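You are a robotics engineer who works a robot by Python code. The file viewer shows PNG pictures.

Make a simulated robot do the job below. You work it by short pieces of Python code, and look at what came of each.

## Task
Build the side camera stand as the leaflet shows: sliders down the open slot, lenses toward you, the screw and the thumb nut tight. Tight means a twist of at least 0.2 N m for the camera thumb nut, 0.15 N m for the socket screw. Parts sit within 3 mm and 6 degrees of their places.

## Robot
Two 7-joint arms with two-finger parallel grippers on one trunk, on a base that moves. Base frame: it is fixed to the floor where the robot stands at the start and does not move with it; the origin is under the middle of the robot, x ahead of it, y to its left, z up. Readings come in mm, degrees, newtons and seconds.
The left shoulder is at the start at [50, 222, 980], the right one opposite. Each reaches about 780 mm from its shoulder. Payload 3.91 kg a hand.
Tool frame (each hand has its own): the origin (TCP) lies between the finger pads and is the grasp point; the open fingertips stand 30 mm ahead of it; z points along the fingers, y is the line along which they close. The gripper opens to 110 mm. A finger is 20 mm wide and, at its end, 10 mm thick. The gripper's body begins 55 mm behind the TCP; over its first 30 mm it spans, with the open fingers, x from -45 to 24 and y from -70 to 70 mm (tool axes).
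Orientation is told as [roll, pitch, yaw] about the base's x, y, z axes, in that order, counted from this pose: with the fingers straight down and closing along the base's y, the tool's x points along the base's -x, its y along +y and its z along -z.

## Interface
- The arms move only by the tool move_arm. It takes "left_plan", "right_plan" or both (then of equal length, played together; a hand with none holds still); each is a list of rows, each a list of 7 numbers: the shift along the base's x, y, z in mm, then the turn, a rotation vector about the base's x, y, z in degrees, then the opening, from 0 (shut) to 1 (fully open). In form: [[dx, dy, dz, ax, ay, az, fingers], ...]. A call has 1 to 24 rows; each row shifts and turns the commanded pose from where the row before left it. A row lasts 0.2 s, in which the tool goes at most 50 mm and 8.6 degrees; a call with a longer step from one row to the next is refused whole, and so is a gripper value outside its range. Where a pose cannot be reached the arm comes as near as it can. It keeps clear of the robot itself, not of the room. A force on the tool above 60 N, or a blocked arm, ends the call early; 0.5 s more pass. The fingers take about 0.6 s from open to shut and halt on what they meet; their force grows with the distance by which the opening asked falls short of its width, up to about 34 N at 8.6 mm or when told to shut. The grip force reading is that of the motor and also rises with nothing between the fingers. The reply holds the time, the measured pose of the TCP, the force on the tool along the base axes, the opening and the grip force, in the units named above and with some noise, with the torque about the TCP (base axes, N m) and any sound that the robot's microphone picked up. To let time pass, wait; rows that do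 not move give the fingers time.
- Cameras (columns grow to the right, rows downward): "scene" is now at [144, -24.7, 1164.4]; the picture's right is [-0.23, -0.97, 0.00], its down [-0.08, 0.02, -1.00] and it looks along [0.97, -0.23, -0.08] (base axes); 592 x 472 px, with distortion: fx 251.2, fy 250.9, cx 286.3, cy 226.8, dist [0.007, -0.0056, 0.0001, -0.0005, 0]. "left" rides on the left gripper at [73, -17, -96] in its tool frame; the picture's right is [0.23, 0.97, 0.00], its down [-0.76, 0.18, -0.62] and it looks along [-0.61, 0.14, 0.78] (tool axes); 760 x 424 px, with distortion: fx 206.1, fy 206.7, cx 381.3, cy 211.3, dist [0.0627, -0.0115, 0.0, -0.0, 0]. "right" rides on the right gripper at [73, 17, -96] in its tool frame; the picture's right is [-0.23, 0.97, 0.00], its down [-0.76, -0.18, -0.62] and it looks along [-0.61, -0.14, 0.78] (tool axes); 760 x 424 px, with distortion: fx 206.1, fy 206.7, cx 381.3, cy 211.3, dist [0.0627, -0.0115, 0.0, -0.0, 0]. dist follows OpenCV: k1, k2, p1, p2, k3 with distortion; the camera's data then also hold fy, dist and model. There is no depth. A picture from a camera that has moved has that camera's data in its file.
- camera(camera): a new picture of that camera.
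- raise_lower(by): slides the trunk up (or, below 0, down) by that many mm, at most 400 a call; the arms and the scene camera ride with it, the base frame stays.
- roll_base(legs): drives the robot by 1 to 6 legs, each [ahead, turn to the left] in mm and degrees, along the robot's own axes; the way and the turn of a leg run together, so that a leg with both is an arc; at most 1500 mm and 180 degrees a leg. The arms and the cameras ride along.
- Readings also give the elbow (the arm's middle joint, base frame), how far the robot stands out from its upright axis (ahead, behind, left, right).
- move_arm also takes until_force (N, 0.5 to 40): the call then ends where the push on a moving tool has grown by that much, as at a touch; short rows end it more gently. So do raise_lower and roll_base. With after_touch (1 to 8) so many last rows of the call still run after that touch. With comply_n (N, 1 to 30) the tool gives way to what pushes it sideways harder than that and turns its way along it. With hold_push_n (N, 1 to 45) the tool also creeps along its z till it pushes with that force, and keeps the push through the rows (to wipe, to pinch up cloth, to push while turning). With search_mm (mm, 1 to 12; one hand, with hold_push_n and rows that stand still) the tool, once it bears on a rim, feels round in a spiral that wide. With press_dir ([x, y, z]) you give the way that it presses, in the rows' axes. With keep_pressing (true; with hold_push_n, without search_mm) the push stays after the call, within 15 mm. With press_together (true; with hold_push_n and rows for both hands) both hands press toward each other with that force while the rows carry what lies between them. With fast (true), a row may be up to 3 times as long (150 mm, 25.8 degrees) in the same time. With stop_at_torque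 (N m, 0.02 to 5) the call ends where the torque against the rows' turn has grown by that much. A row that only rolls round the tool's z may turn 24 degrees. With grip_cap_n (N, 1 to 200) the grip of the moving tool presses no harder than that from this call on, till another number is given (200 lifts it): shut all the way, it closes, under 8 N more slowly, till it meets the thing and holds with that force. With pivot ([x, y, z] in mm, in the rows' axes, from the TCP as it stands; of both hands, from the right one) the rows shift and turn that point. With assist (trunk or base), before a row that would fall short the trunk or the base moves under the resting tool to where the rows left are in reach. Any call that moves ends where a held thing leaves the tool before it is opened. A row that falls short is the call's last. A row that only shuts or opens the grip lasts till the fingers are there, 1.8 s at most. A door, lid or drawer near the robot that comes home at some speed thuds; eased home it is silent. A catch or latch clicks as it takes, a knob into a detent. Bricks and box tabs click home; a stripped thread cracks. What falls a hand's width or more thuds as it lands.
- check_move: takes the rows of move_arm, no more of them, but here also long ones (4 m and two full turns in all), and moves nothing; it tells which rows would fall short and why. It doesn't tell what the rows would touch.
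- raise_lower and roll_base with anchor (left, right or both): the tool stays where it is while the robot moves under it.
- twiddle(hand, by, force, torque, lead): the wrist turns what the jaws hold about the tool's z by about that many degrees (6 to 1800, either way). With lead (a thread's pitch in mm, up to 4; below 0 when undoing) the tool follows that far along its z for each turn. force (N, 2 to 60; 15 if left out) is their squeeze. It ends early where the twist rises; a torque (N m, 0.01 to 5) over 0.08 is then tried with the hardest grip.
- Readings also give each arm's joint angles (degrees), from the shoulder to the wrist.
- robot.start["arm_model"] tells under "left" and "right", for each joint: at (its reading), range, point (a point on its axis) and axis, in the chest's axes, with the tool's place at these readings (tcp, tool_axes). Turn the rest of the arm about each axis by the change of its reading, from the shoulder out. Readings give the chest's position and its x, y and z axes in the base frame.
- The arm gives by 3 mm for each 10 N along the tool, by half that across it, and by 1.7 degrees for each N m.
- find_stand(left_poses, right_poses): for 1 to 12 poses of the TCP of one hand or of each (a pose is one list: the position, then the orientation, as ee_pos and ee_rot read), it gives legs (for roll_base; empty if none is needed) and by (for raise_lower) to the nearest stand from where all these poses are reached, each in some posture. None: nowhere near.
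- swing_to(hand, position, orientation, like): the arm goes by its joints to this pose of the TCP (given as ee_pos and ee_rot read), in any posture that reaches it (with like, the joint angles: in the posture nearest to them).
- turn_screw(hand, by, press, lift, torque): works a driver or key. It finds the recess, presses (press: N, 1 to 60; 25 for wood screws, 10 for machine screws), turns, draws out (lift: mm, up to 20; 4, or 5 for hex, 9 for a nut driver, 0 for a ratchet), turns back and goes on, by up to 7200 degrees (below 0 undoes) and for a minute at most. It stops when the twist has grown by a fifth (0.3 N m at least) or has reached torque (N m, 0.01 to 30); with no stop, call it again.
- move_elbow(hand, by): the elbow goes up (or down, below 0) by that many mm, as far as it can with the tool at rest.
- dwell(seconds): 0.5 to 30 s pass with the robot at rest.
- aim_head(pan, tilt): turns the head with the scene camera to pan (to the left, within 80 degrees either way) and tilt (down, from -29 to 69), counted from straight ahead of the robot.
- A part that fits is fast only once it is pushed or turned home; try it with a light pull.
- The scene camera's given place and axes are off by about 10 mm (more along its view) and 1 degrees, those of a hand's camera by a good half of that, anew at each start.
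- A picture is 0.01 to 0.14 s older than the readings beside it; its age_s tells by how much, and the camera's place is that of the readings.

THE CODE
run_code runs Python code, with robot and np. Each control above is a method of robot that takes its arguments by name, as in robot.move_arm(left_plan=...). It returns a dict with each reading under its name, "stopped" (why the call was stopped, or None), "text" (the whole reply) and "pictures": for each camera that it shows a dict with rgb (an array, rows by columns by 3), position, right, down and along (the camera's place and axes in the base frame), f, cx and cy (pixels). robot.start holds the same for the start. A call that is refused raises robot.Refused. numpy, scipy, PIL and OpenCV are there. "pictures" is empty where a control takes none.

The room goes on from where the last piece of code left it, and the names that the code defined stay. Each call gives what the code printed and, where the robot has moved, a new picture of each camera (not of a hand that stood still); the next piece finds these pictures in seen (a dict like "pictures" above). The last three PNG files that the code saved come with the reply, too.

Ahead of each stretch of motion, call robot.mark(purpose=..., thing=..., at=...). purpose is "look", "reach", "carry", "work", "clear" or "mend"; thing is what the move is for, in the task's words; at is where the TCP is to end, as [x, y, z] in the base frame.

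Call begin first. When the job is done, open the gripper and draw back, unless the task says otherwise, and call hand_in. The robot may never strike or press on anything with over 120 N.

Request:
begin()

```text
The code runs in /workdir/runs/start0.
time: 0.0
left_ee_pos: [458.8, 93.7, 1108.9]
left_ee_rot: [0.0, -0.1, 0.0]
left_wrist_force: [0.3, -0.2, 0.8]
left_moment: [-0.01, 0.01, -0.01]
left_finger_gap: 110.1
left_grasp_force: 0.1
left_joint angles: [130.2, 13.9, -94.4, 56.6, 121.3, -115.2, 48.4]
left_elbow: [274.5, 277.9, 1167.5]
right_ee_pos: [348.2, -250.2, 1056.0]
right_ee_rot: [0.0, -0.1, 0.0]
right_wrist_force: [-0.2, -0.4, -0.4]
right_moment: [0.0, 0.0, 0.0]
right_finger_gap: 110.0
right_grasp_force: 0.0
right_joint angles: [134.7, 53.8, -93.8, 101.7, -55.5, 115.2, -125.1]
right_elbow: [186.4, -451.7, 1113.5]
trunk travel left (down, up): [-222.0, 261.0]
robot x, y, heading: [-0.6, 3.4, -0.2]
stands out: [507.0, 293.0, 340.0, 515.0]
chest position: [0.3, -0.9, 979.7]
chest axes: [[1.0, 0.0, 0.0], [0.0, 1.0, 0.0], [0.0, 0.0, 1.0]]
head pan, tilt: [-13.4, 4.8]
at 0 s; pictures: scene, right, left
```

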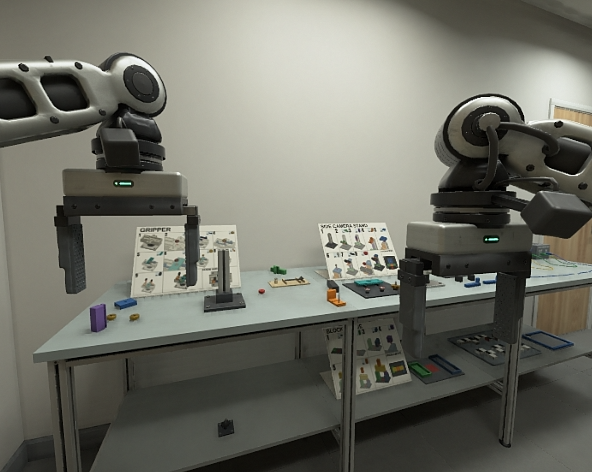

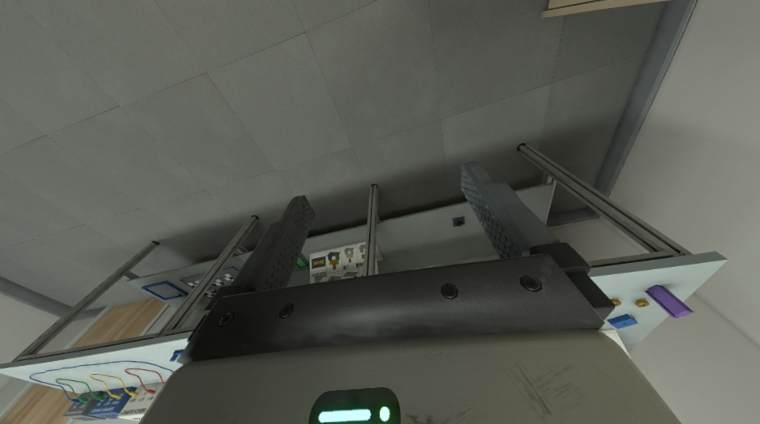

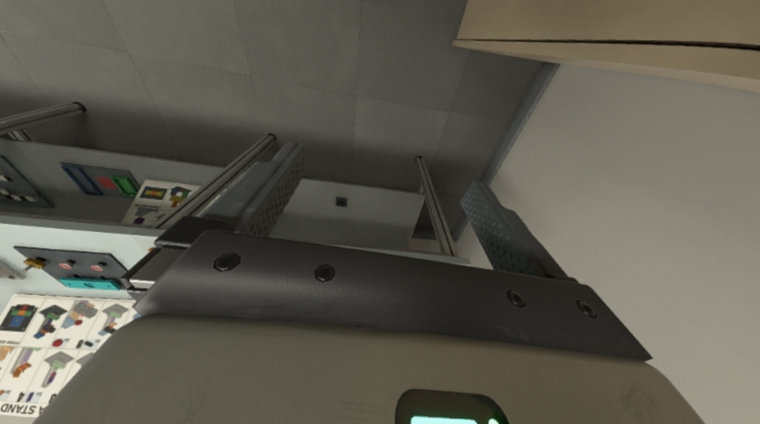

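```python
import numpy as np, cv2
from PIL import Image
s=robot.start
print(s.keys())
for k,v in s.items():
    if k not in('pictures','text'): print(k,v)
p=s['pictures']['scene']
print({k:v for k,v in p.items() if k!='rgb'})
def zoom(p,x0,y0,x1,y1,k=4,name='z.png'):
    im=p['rgb'] if isinstance(p,dict) else p
    Image.fromarray(im[y0:y1,x0:x1]).resize(((x1-x0)*k,(y1-y0)*k),Image.LANCZOS).save(name)
zoom(p,240,200,440,330,6,'a.png')
zoom(p,60,200,280,340,5,'b.png')
print([m for m in dir(robot) if not m.startswith('_')])
```

```text
dict_keys(['stopped', 'text', 'time', 'left_ee_pos', 'left_ee_rot', 'left_wrist_force', 'left_moment', 'left_finger_gap', 'left_grasp_force', 'left_joint angles', 'left_elbow', 'right_ee_pos', 'right_ee_rot', 'right_wrist_force', 'right_moment', 'right_finger_gap', 'right_grasp_force', 'right_joint angles', 'right_elbow', 'trunk travel left (down, up)', 'robot x, y, heading', 'stands out', 'chest position', 'chest axes', 'head pan, tilt', 'pictures', 'arm_model'])
stopped None
time 0.0
left_ee_pos [458.8, 93.7, 1108.9]
left_ee_rot [0.0, -0.1, 0.0]
left_wrist_force [0.3, -0.2, 0.8]
left_moment [-0.01, 0.01, -0.01]
left_finger_gap 110.1
left_grasp_force 0.1
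left_joint angles [130.2, 13.9, -94.4, 56.6, 121.3, -115.2, 48.4]
left_elbow [274.5, 277.9, 1167.5]
right_ee_pos [348.2, -250.2, 1056.0]
right_ee_rot [0.0, -0.1, 0.0]
right_wrist_force [-0.2, -0.4, -0.4]
right_moment [0.0, 0.0, 0.0]
right_finger_gap 110.0
right_grasp_force 0.0
right_joint angles [134.7, 53.8, -93.8, 101.7, -55.5, 115.2, -125.1]
right_elbow [186.4, -451.7, 1113.5]
trunk travel left (down, up) [-222.0, 261.0]
robot x, y, heading [-0.6, 3.4, -0.2]
stands out [507.0, 293.0, 340.0, 515.0]
chest position [0.3, -0.9, 979.7]
chest axes [[1.0, 0.0, 0.0], [0.0, 1.0, 0.0], [0.0, 0.0, 1.0]]
head pan, tilt [-13.4, 4.8]
arm_model {'left': {'at': [130.18, 13.91, -94.38, 56.64, 121.31, -115.17, 48.36], 'range': [[-66.0, 170.0], [-23.0, 147.0], [-147.0, 147.0], [2.0, 144.0], [-164.0, 164.0], [-115.0, 115.0], [-172.0, 172.0]], 'point': [[50.0, 157.8, 0.0], [50.0, 222.2, 0.0], [116.2, 243.7, 55.9], [275.3, 274.5, 188.3], [340.6, 226.8, 236.9], [458.5, 94.4, 320.1], [458.5, 94.4, 265.1]], 'axis': [[0.0, -1.0, 0.0], [-0.6452, 0.0, 0.764], [-0.7416, -0.2405, -0.6263], [0.6293, 0.0741, -0.7736], [-0.6019, 0.6761, -0.4249], [-0.747, -0.6648, 0.0003], [0.0005, -0.0001, 1.0]], 'slides': [False, False, False, False, False, False, False], 'tcp': [458.4, 94.4, 130.1], 'tool_axes': [[-1.0, -0.0004, 0.0005], [-0.0004, 1.0, 0.0001], [-0.0005, 0.0001, -1.0]]}, 'right': {'at': [134.75, 53.81, -93.76, 101.65, -55.49, 115.16, -125.08], 'range': [[-66.0, 170.0], [-23.0, 147.0], [-147.0, 147.0], [2.0, 144.0], [-164.0, 164.0], [-115.0, 115.0], [-172.0, 172.0]], 'point': [[50.0, -157.8, 0.0], [50.0, -222.2, 0.0], [87.4, -294.3, 37.1], [187.1, -450.7, 134.1], [245.8, -395.9, 183.6], [347.8, -251.0, 267.0], [347.8, -250.9, 212.0]], 'axis': [[0.0, -1.0, 0.0], [0.704, 0.0, -0.7102], [0.4193, -0.8071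, 0.4156], [-0.6649, 0.0387, 0.7459], [0.5206, 0.74, 0.4258], [-0.818, 0.5752, 0.0005], [-0.0001, 0.0009, -1.0]], 'slides': [False, False, False, False, False, False, False], 'tcp': [347.8, -250.8, 77.0], 'tool_axes': [[-1.0, 0.0005, 0.0001], [0.0005, 1.0, 0.0009], [-0.0001, 0.0009, -1.0]]}}
{'position': array([ 144. ,  -24.7, 1164.4]), 'right': array([-0.231, -0.973,  0.   ]), 'down': array([-0.0809,  0.0192, -0.9965]), 'along': array([ 0.9696, -0.2302, -0.0832]), 'f': 251.2, 'cx': 286.3, 'cy': 226.8, 'fy': 250.9, 'dist': array([ 0.007 , -0.0056,  0.0001, -0.0005,  0.    ]), 'model': 'radial', 'age_s': 0.074}
['Refused', 'start']
at 0 s; pictures: a.png, b.png
```

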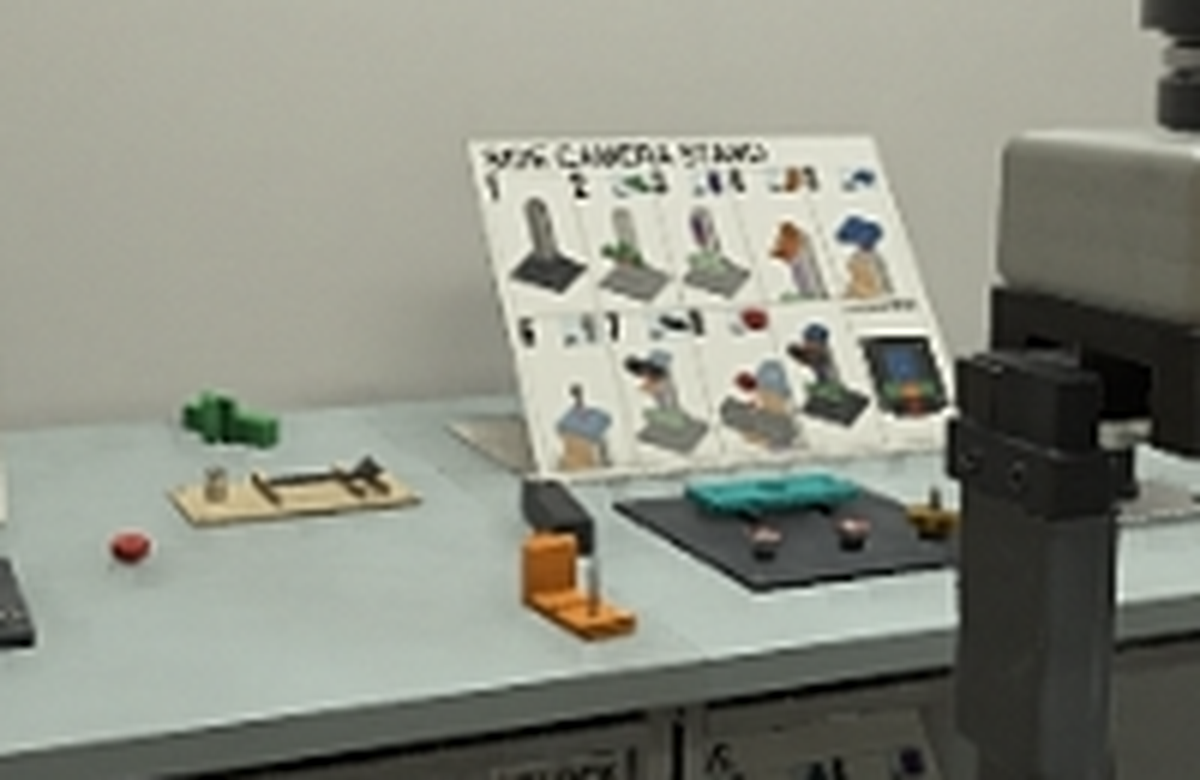

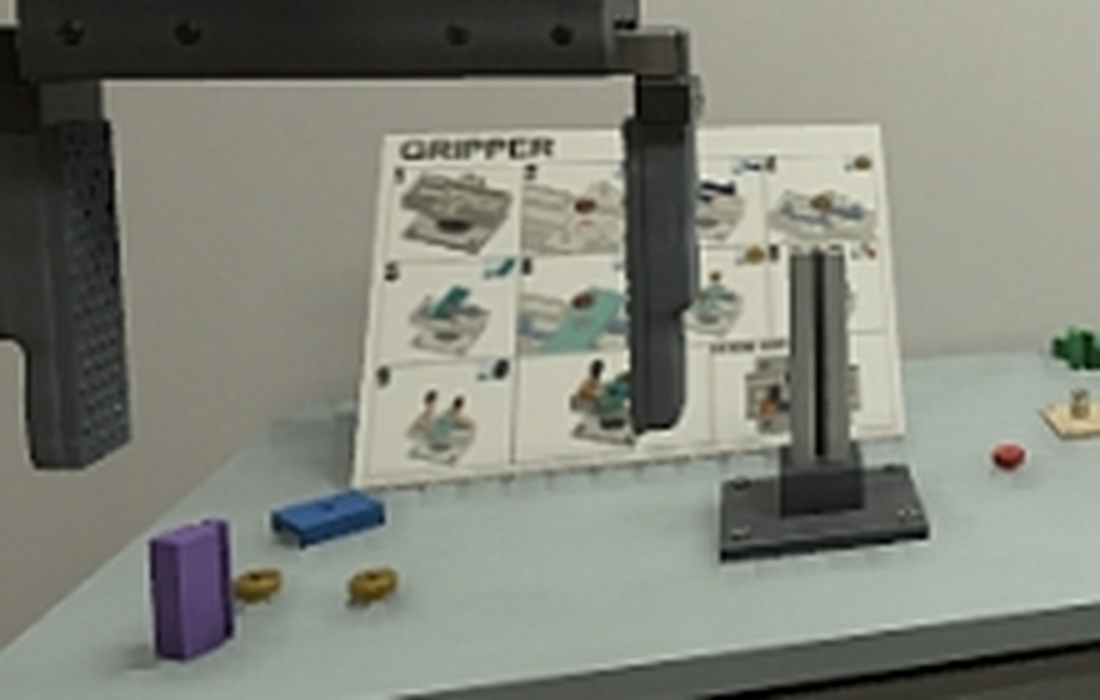

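```python
def K(p): return np.array([[p['f'],0,p['cx']],[0,p.get('fy',p['f']),p['cy']],[0,0,1]])
def ray(p,u,v):
    n=cv2.undistortPointsIter(np.array([[[u,v]]],float),K(p),np.array(p['dist'],float),None,None,(3,100,1e-9))[0,0]
    d=n[0]*np.array(p['right'])+n[1]*np.array(p['down'])+np.array(p['along'])
    return np.array(p['position'],float),d/np.linalg.norm(d)
def onz(p,u,v,z):
    o,d=ray(p,u,v); return o+d*(z-o[2])/d[2]
def onplane(p,u,v,P,n):
    o,d=ray(p,u,v); n=np.array(n,float); return o+d*np.dot(np.array(P)-o,n)/np.dot(d,n)
def proj(p,P):
    P=np.atleast_2d(np.array(P,float))-np.array(p['position'])
    R=np.array([p['right'],p['down'],p['along']])
    c=P@R.T
    uv,_=cv2.projectPoints(c,np.zeros(3),np.zeros(3),K(p),np.array(p['dist'],float))
    return uv[:,0,:]
def tri(*obs):
    A=np.zeros((3,3));b=np.zeros(3);rs=[]
    for p,u,v in obs:
        o,d=ray(p,u,v);M=np.eye(3)-np.outer(d,d);A+=M;b+=M@o;rs.append((o,M))
    X=np.linalg.solve(A,b)
    return X,[round(float(np.linalg.norm(M@(X-o))),1) for o,M in rs]
np.set_printoptions(precision=1,suppress=True)
S0=s['pictures']['scene'];R0=s['pictures']['right'];L0=s['pictures']['left']
print(tri((S0,34,353),(R0,727,260)))
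print(tri((S0,97,318),(R0,668,301)))
print(tri((S0,226,428),(R0,459,221),(L0,341,201)))
print(onz(S0,505,443,0),onz(R0,520,146,0),onz(R0,373,185,0),onz(R0,255,216,0),onz(L0,272,136,0),onz(L0,419,157,0))
print(onz(R0,543,16,0),onz(R0,670,0,0),onz(R0,590,190,0),onz(R0,690,0,0))
```

```text
(array([825.2, 417.6, 829.2]), [6.7, 6.7])
(array([925.9, 331.1, 859.9]), [6.9, 6.9])
(array([1067.8,    3.7,  318.3]), [11.3, 10.3, 16.0])
[ 1004.5 -1336.7     0. ] [894.2 418.3   0. ] [ 946.6 -444.6    0. ] [ 1007.5 -1327.5     0. ] [ 931.  -432.5   -0. ] [854.1 427.    0. ]
[360.3 401.2   0. ] [429.7 847.6   0. ] [1304.2  884.2    0. ] [446.9 920.9   0. ]
at 0 s; pictures: none, as the robot has not moved
```

```python
for n,uv in dict(purple=(98,331),blue=(125,306),base=(225,308),red=(262,293),green=(278,273),tray=(289,284),orange=(337,304),cam=(333,294),leafL=(330,279),leafR=(400,275),gL=(131,297),gR=(241,287),edge1=(34,353),edge2=(350,311),edge3=(590,272),back=(300,267),gold1=(111,319),gold2=(134,319)).items():
    print(n,onz(S0,*uv,830))
print(tri((L0,455,42),(R0,543,16)))
print(onz(L0,455,42,0))
```

```text
purple [891.8 315.7 830. ]
blue [1064.2  311.2  830. ]
base [968.9 -13.9 830. ]
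red [1082.2 -151.4  830. ]
green [1350.9 -268.7  830. ]
tray [1166.4 -279.4  830. ]
orange [ 914.9 -385.7  830. ]
cam [1008.8 -412.6  830. ]
leafL [1194.7 -480.   830. ]
leafR [1179.2 -837.   830. ]
gL [1152.5  322.3  830. ]
gR [1173.7  -76.9  830. ]
edge1 [808.8 407.8 830. ]
edge2 [ 852.3 -401.6  830. ]
edge3 [ 1001.2 -1813.5   830. ]
back [1444.  -410.6  830. ]
gold1 [965.1 313.6 830. ]
gold2 [949.2 247.5 830. ]
(array([339. , 370.9,  71.1]), [18.0, 18.0])
[318.7 398.    0. ]
at 0 s; pictures: none, as the robot has not moved
```

```python
def brief(r):
    for k in ['stopped','time','left_ee_pos','left_ee_rot','left_wrist_force','left_moment','left_finger_gap','left_grasp_force','right_ee_pos','right_ee_rot','right_wrist_force','right_moment','right_finger_gap','right_grasp_force','robot x, y, heading','chest position','stands out']:
        if k in r: print(k,r[k])
robot.mark(purpose="reach",thing="side camera stand parts on the bench",at=[830,-300,1200])
r=robot.aim_head(pan=-12,tilt=30)
r=robot.raise_lower(by=140); brief(r)
S1=robot.camera(camera='scene')['pictures']['scene']
Image.fromarray(S1['rgb']).resize((1184,944),Image.LANCZOS).save('a.png')
r=robot.roll_base(legs=[[240,-20],[240,23.6]]); print(r['text'])
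```

```text
stopped None
time 3.6
left_ee_pos [458.8, 93.9, 1248.6]
left_ee_rot [0.0, 0.0, 0.0]
left_wrist_force [-0.3, 0.4, -0.6]
left_moment [-0.01, 0.03, 0.0]
left_finger_gap 110.1
left_grasp_force 0.1
right_ee_pos [347.5, -251.0, 1196.2]
right_ee_rot [0.1, -0.1, -0.1]
right_wrist_force [-0.2, -0.1, 0.6]
right_moment [0.01, 0.02, -0.02]
right_finger_gap 110.0
right_grasp_force 0.0
robot x, y, heading [-0.6, 3.4, -0.2]
chest position [0.1, -0.1, 1118.9]
stands out [507.0, 293.0, 340.0, 515.0]
time: 7.0
left_ee_pos: [919.9, 47.5, 1249.6]
left_ee_rot: [0.0, 0.0, 3.6]
left_wrist_force: [0.1, -1.0, 0.3]
left_moment: [0.02, 0.0, 0.02]
left_finger_gap: 110.1
left_grasp_force: 0.0
left_joint angles: [130.1, 13.9, -94.2, 56.7, 121.2, -115.2, 48.4]
left_elbow: [723.6, 216.9, 1307.8]
right_ee_pos: [830.8, -303.6, 1196.7]
right_ee_rot: [0.0, 0.2, 3.6]
right_wrist_force: [-0.2, -0.9, -0.3]
right_moment: [-0.01, 0.0, -0.03]
right_finger_gap: 110.0
right_grasp_force: 0.0
right_joint angles: [134.4, 53.9, -93.4, 101.8, -55.6, 115.3, -124.9]
right_elbow: [685.7, -511.9, 1254.5]
trunk travel left (down, up): [-362.0, 121.0]
robot x, y, heading: [467.3, -70.0, 3.7]
stands out: [507.0, 293.0, 340.0, 515.0]
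chest position: [467.3, -75.1, 1121.0]
chest axes: [[0.998, 0.0626, -0.0003], [-0.0626, 0.998, -0.0001], [0.0003, 0.0001, 1.0]]
head pan, tilt: [-11.9, 30.1]
at 7 s; pictures: scene, right, left, a.png
```

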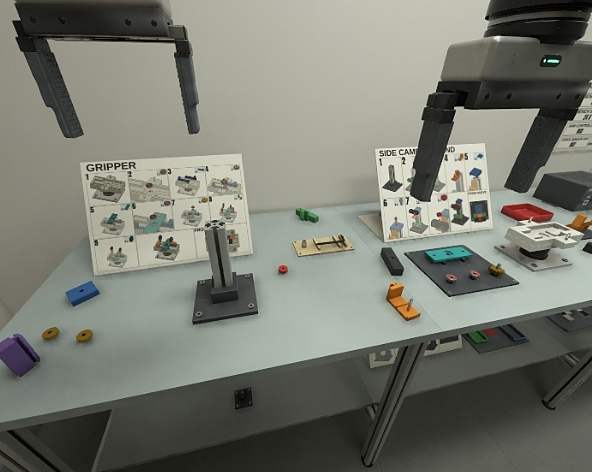

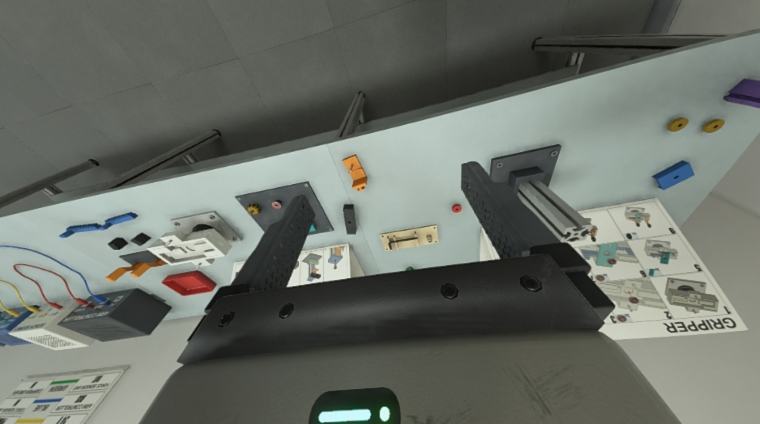

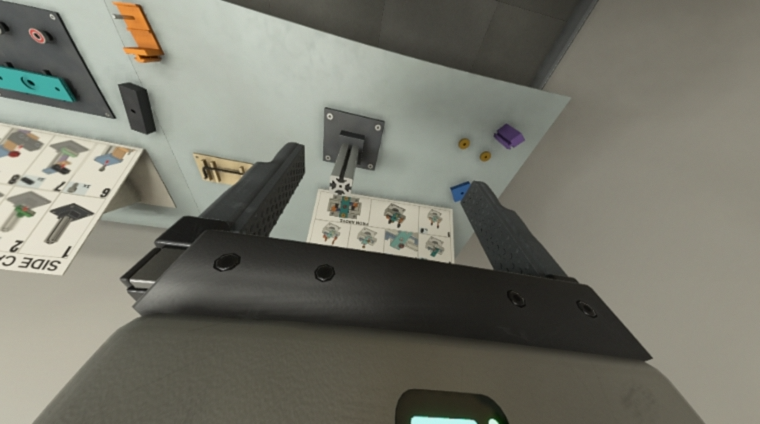

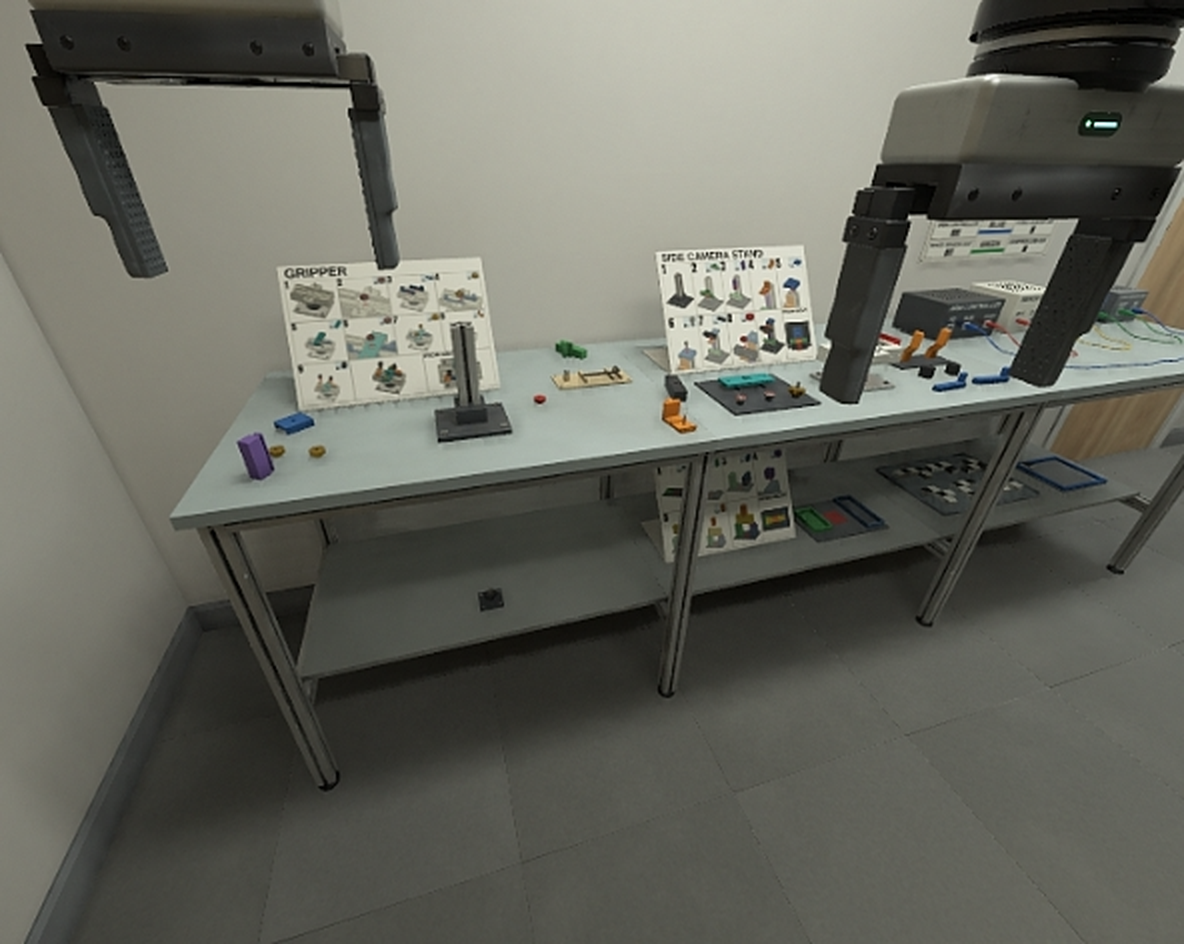

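```python
def snap(c,n=6):
    ps=[robot.camera(camera=c)['pictures'][c] for _ in range(n)]
    p=dict(ps[-1]); p['rgb']=np.clip(np.mean([q['rgb'].astype(float) for q in ps],0)+.5,0,255).astype(np.uint8)
    for k in('position','right','down','along'): p[k]=np.mean([q[k] for q in ps],0)
    p['spread']=np.std([q['position'] for q in ps],0)
    return p
import time
t=time.time()
S2=snap('scene'); R2=snap('right'); L2=snap('left'); print(time.time()-t, S2['spread'], R2['spread'], S2['position'])
from PIL import ImageDraw
def zoom(p,x0,y0,x1,y1,k=4,name='z.png',rot=0,grid=True,gamma=1.0,pts=None):
    im=p['rgb'] if isinstance(p,dict) else p
    im=(255*(im/255.)**gamma).astype(np.uint8)
    I=Image.fromarray(im[y0:y1,x0:x1]).resize(((x1-x0)*k,(y1-y0)*k),Image.LANCZOS)
    D=ImageDraw.Draw(I)
    if grid and not rot:
        st=10 if k>=5 else 20
        for x in range((x0//st+1)*st,x1,st):
            X=(x-x0+.5)*k;D.line([X,0,X,6],fill=(255,0,255));D.text((X-8,8),str(x),fill=(255,0,255))
        for y in range((y0//st+1)*st,y1,st):
            Y=(y-y0+.5)*k;D.line([0,Y,6,Y],fill=(255,0,255));D.text((8,Y-5),str(y),fill=(255,0,255))
    if pts is not None:
        for u,v in pts:
            X=(u-x0+.5)*k;Y=(v-y0+.5)*k;D.ellipse([X-2,Y-2,X+2,Y+2],fill=(255,0,0))
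    if rot: I=I.rotate(rot,expand=True,resample=Image.BICUBIC)
    if name: I.save(name)
    return I
zoom(S2,365,135,505,250,9,'a.png')
zoom(L2,0,0,260,285,4,'b.png',rot=180)
zoom(S2,265,195,435,330,8,'c.png')
```

```text
5.4014081954956055 [0. 0. 0.] [0. 0. 0.] [ 610.4  -87.5 1257. ]
at 7 s; pictures: a.png, b.png, c.png
```

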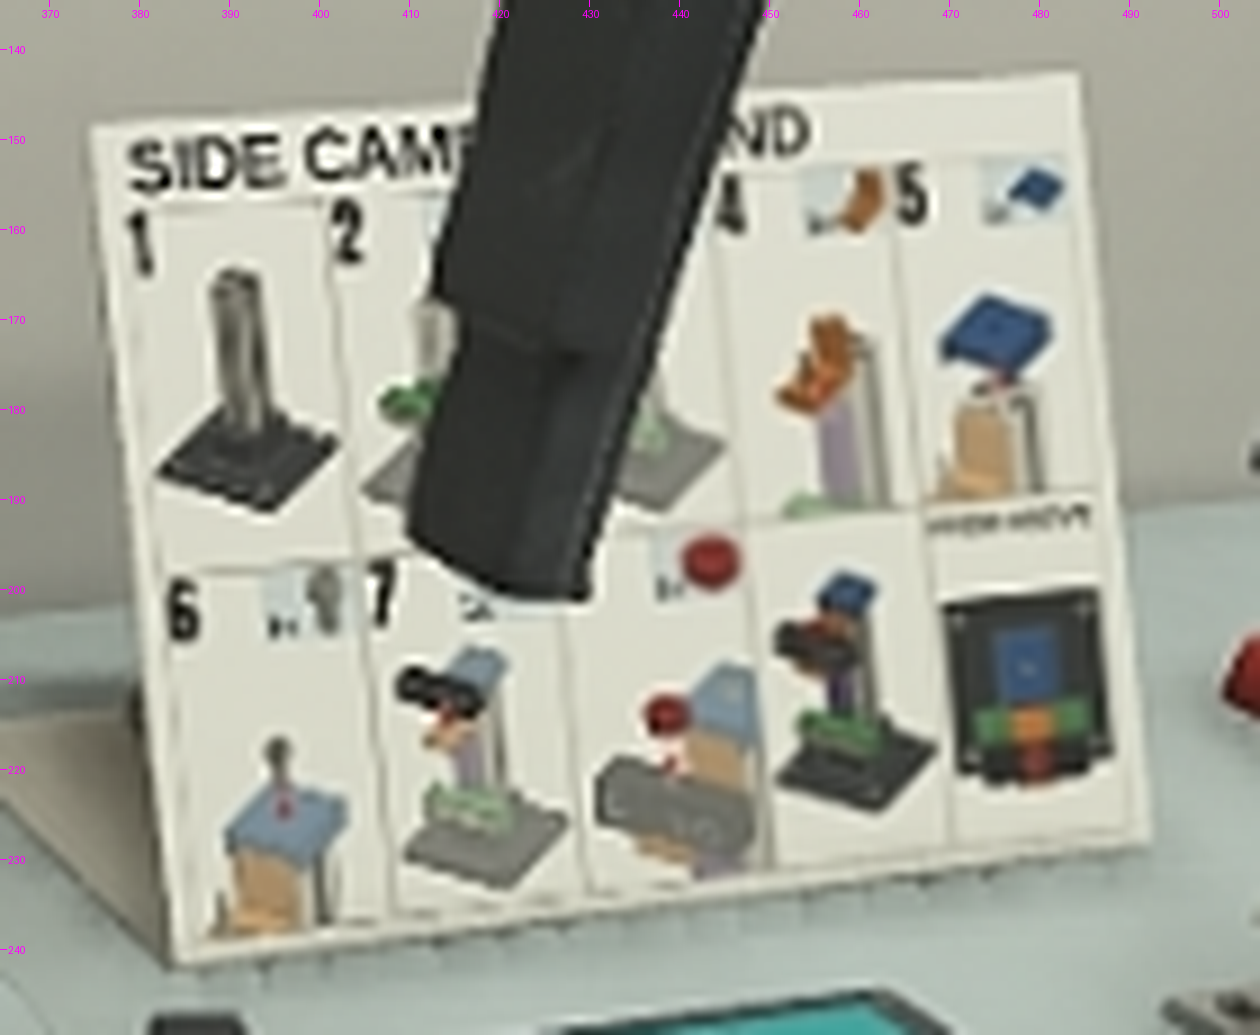

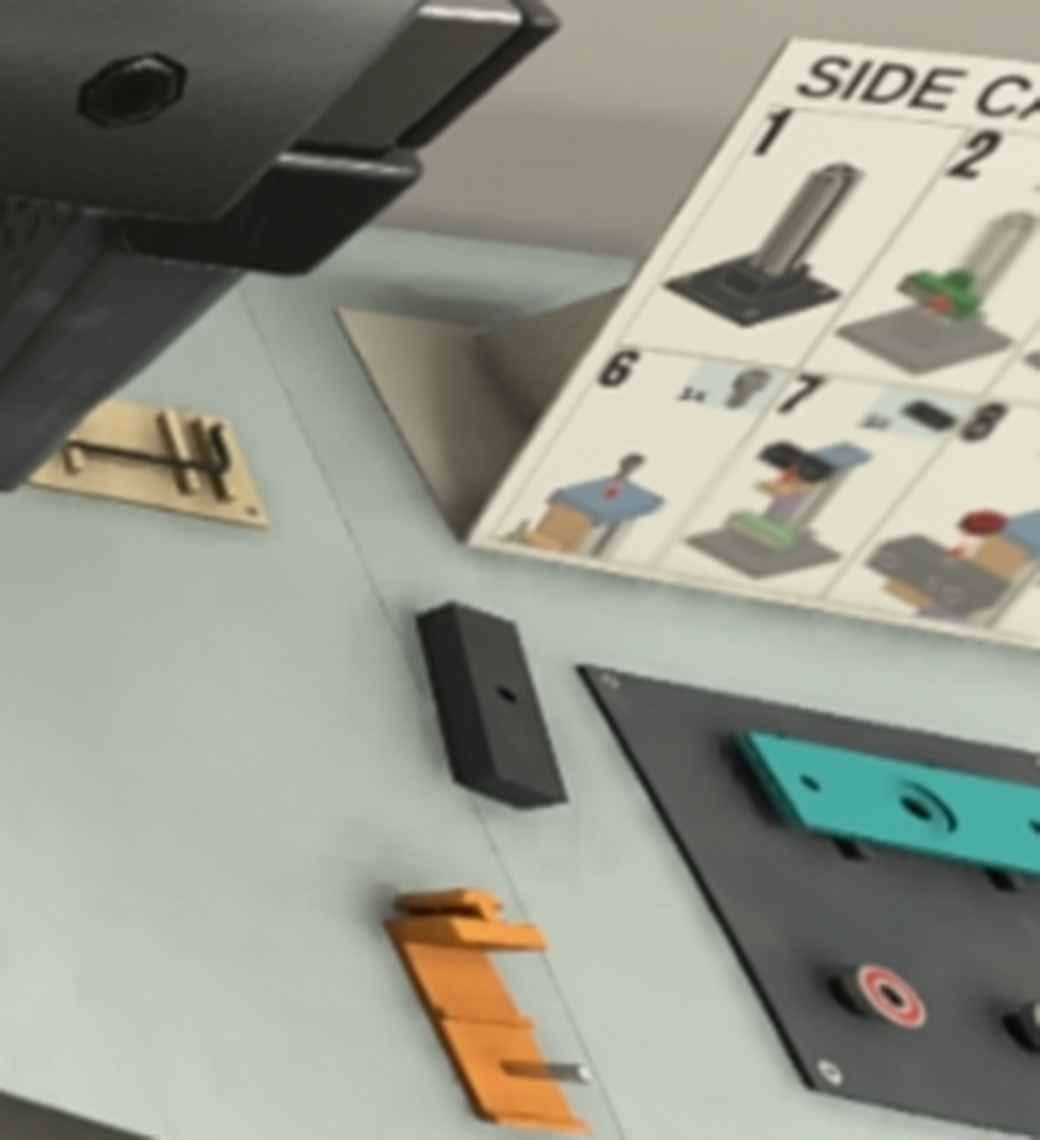

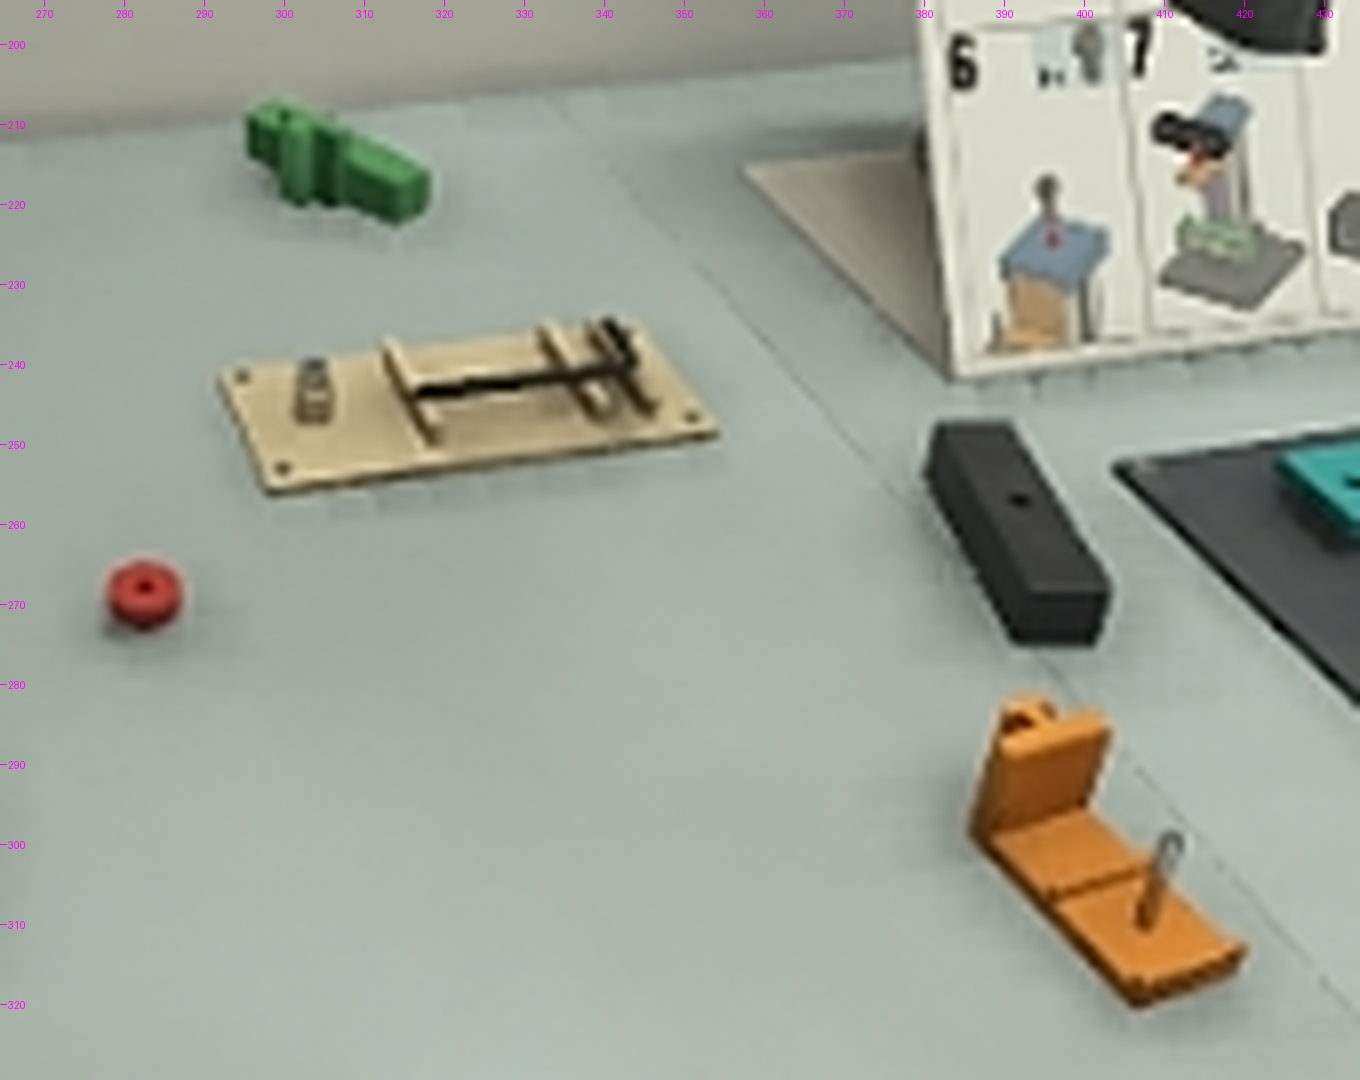

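```python
zoom(S2,180,210,270,335,9,'a.png')
zoom(S2,0,270,110,385,9,'b.png')
I1=zoom(L2,310,95,400,205,8,None);I2=zoom(R2,480,135,610,245,8,None)
def hcat(Is,name):
    W=sum(i.width for i in Is);H=max(i.height for i in Is);O=Image.new('RGB',(W,H));x=0
    for i in Is:O.paste(i,(x,0));x+=i.width
    O.save(name)
hcat([I1,I2],'c.png')
```

```text
at 7 s; pictures: a.png, b.png, c.png
```

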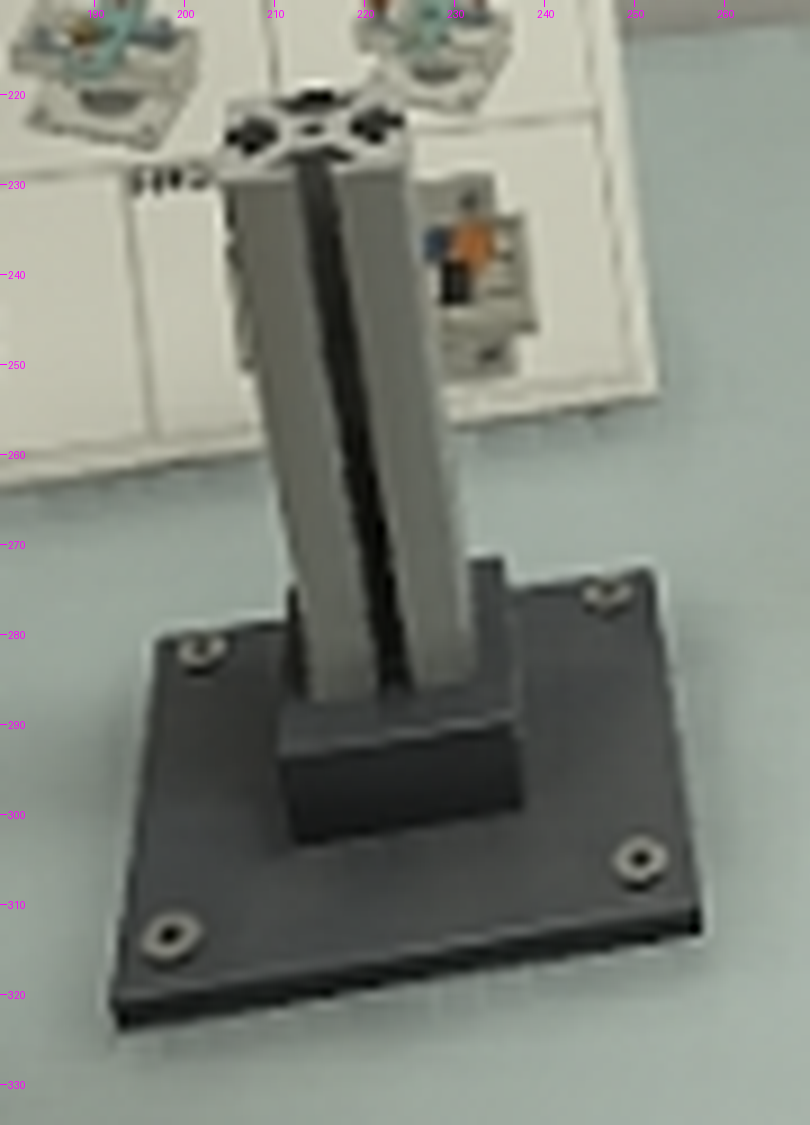

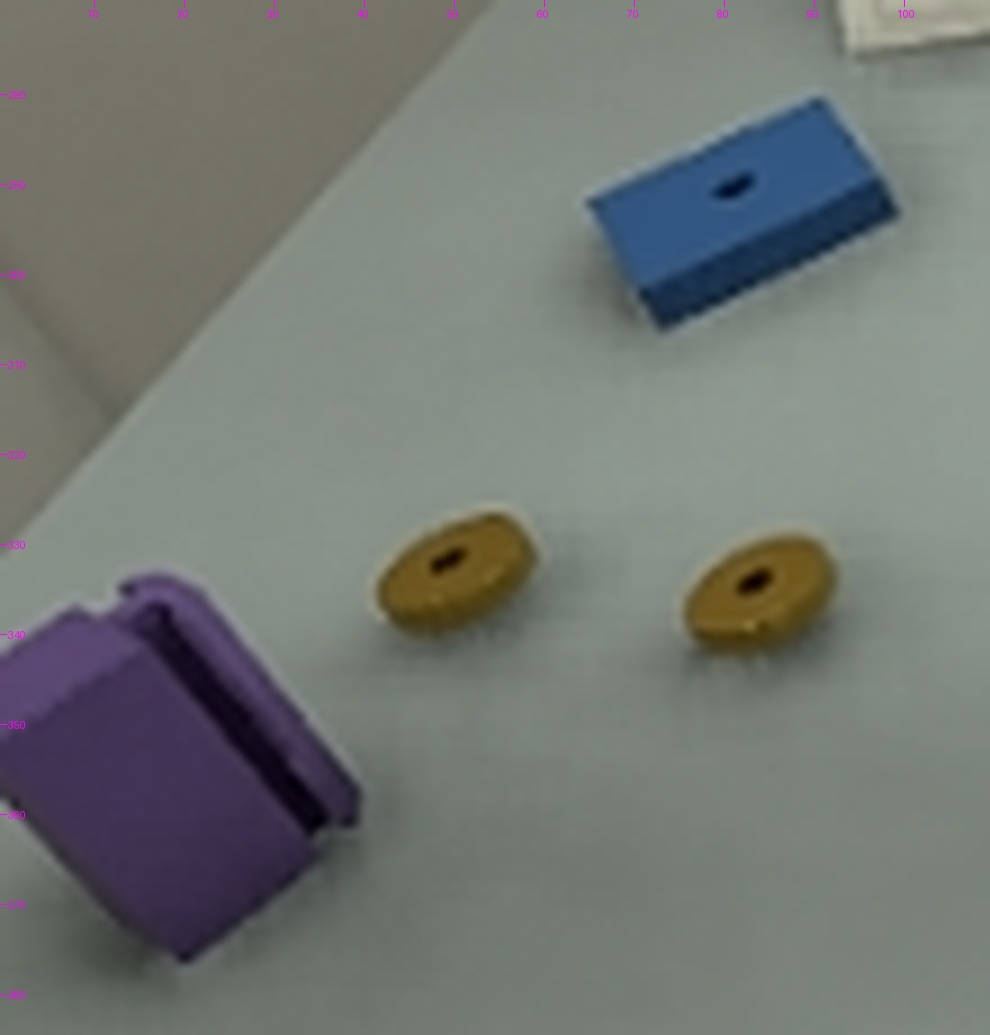

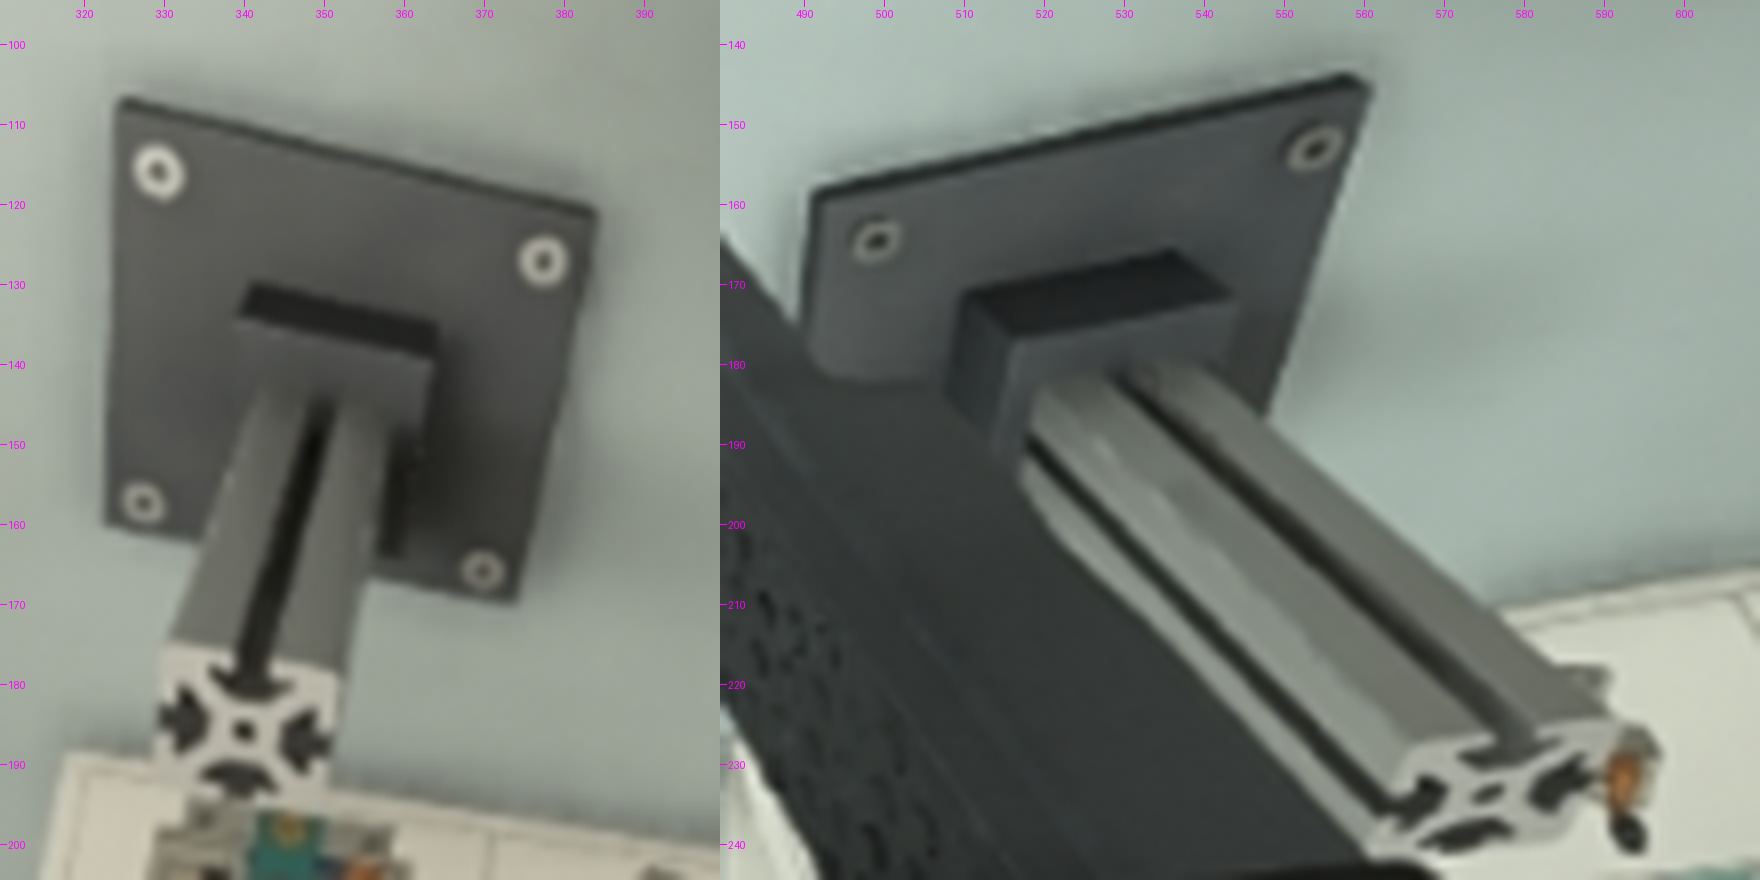

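```python
hcat([zoom(R2,330,145,470,280,8,None),zoom(R2,640,70,760,200,7,None)],'a.png')
hcat([zoom(L2,440,115,535,210,8,None),zoom(L2,100,0,260,195,6,None)],'b.png')
hcat([zoom(S1,110,140,360,250,7,None)],'c.png')
r=robot.camera(camera='right');print(r.keys(),r['text'])
print({k:(v.tolist() if hasattr(v,'tolist') else v) for k,v in r['pictures']['right'].items() if k!='rgb'})
```

```text
dict_keys(['stopped', 'text', 'taken', 'pictures']) taken
{'position': [758.1, -291.0, 1291.7], 'right': [0.1642, 0.9864, 0.0009], 'down': [0.7724, -0.1291, 0.6219], 'along': [0.6135, -0.1015, -0.7832], 'f': 206.1, 'cx': 381.3, 'cy': 211.3, 'fy': 206.7, 'dist': [0.0627, -0.0115, 0.0, -0.0, 0.0], 'model': 'radial', 'age_s': 0.105}
at 7 s; pictures: a.png, b.png, c.png
```

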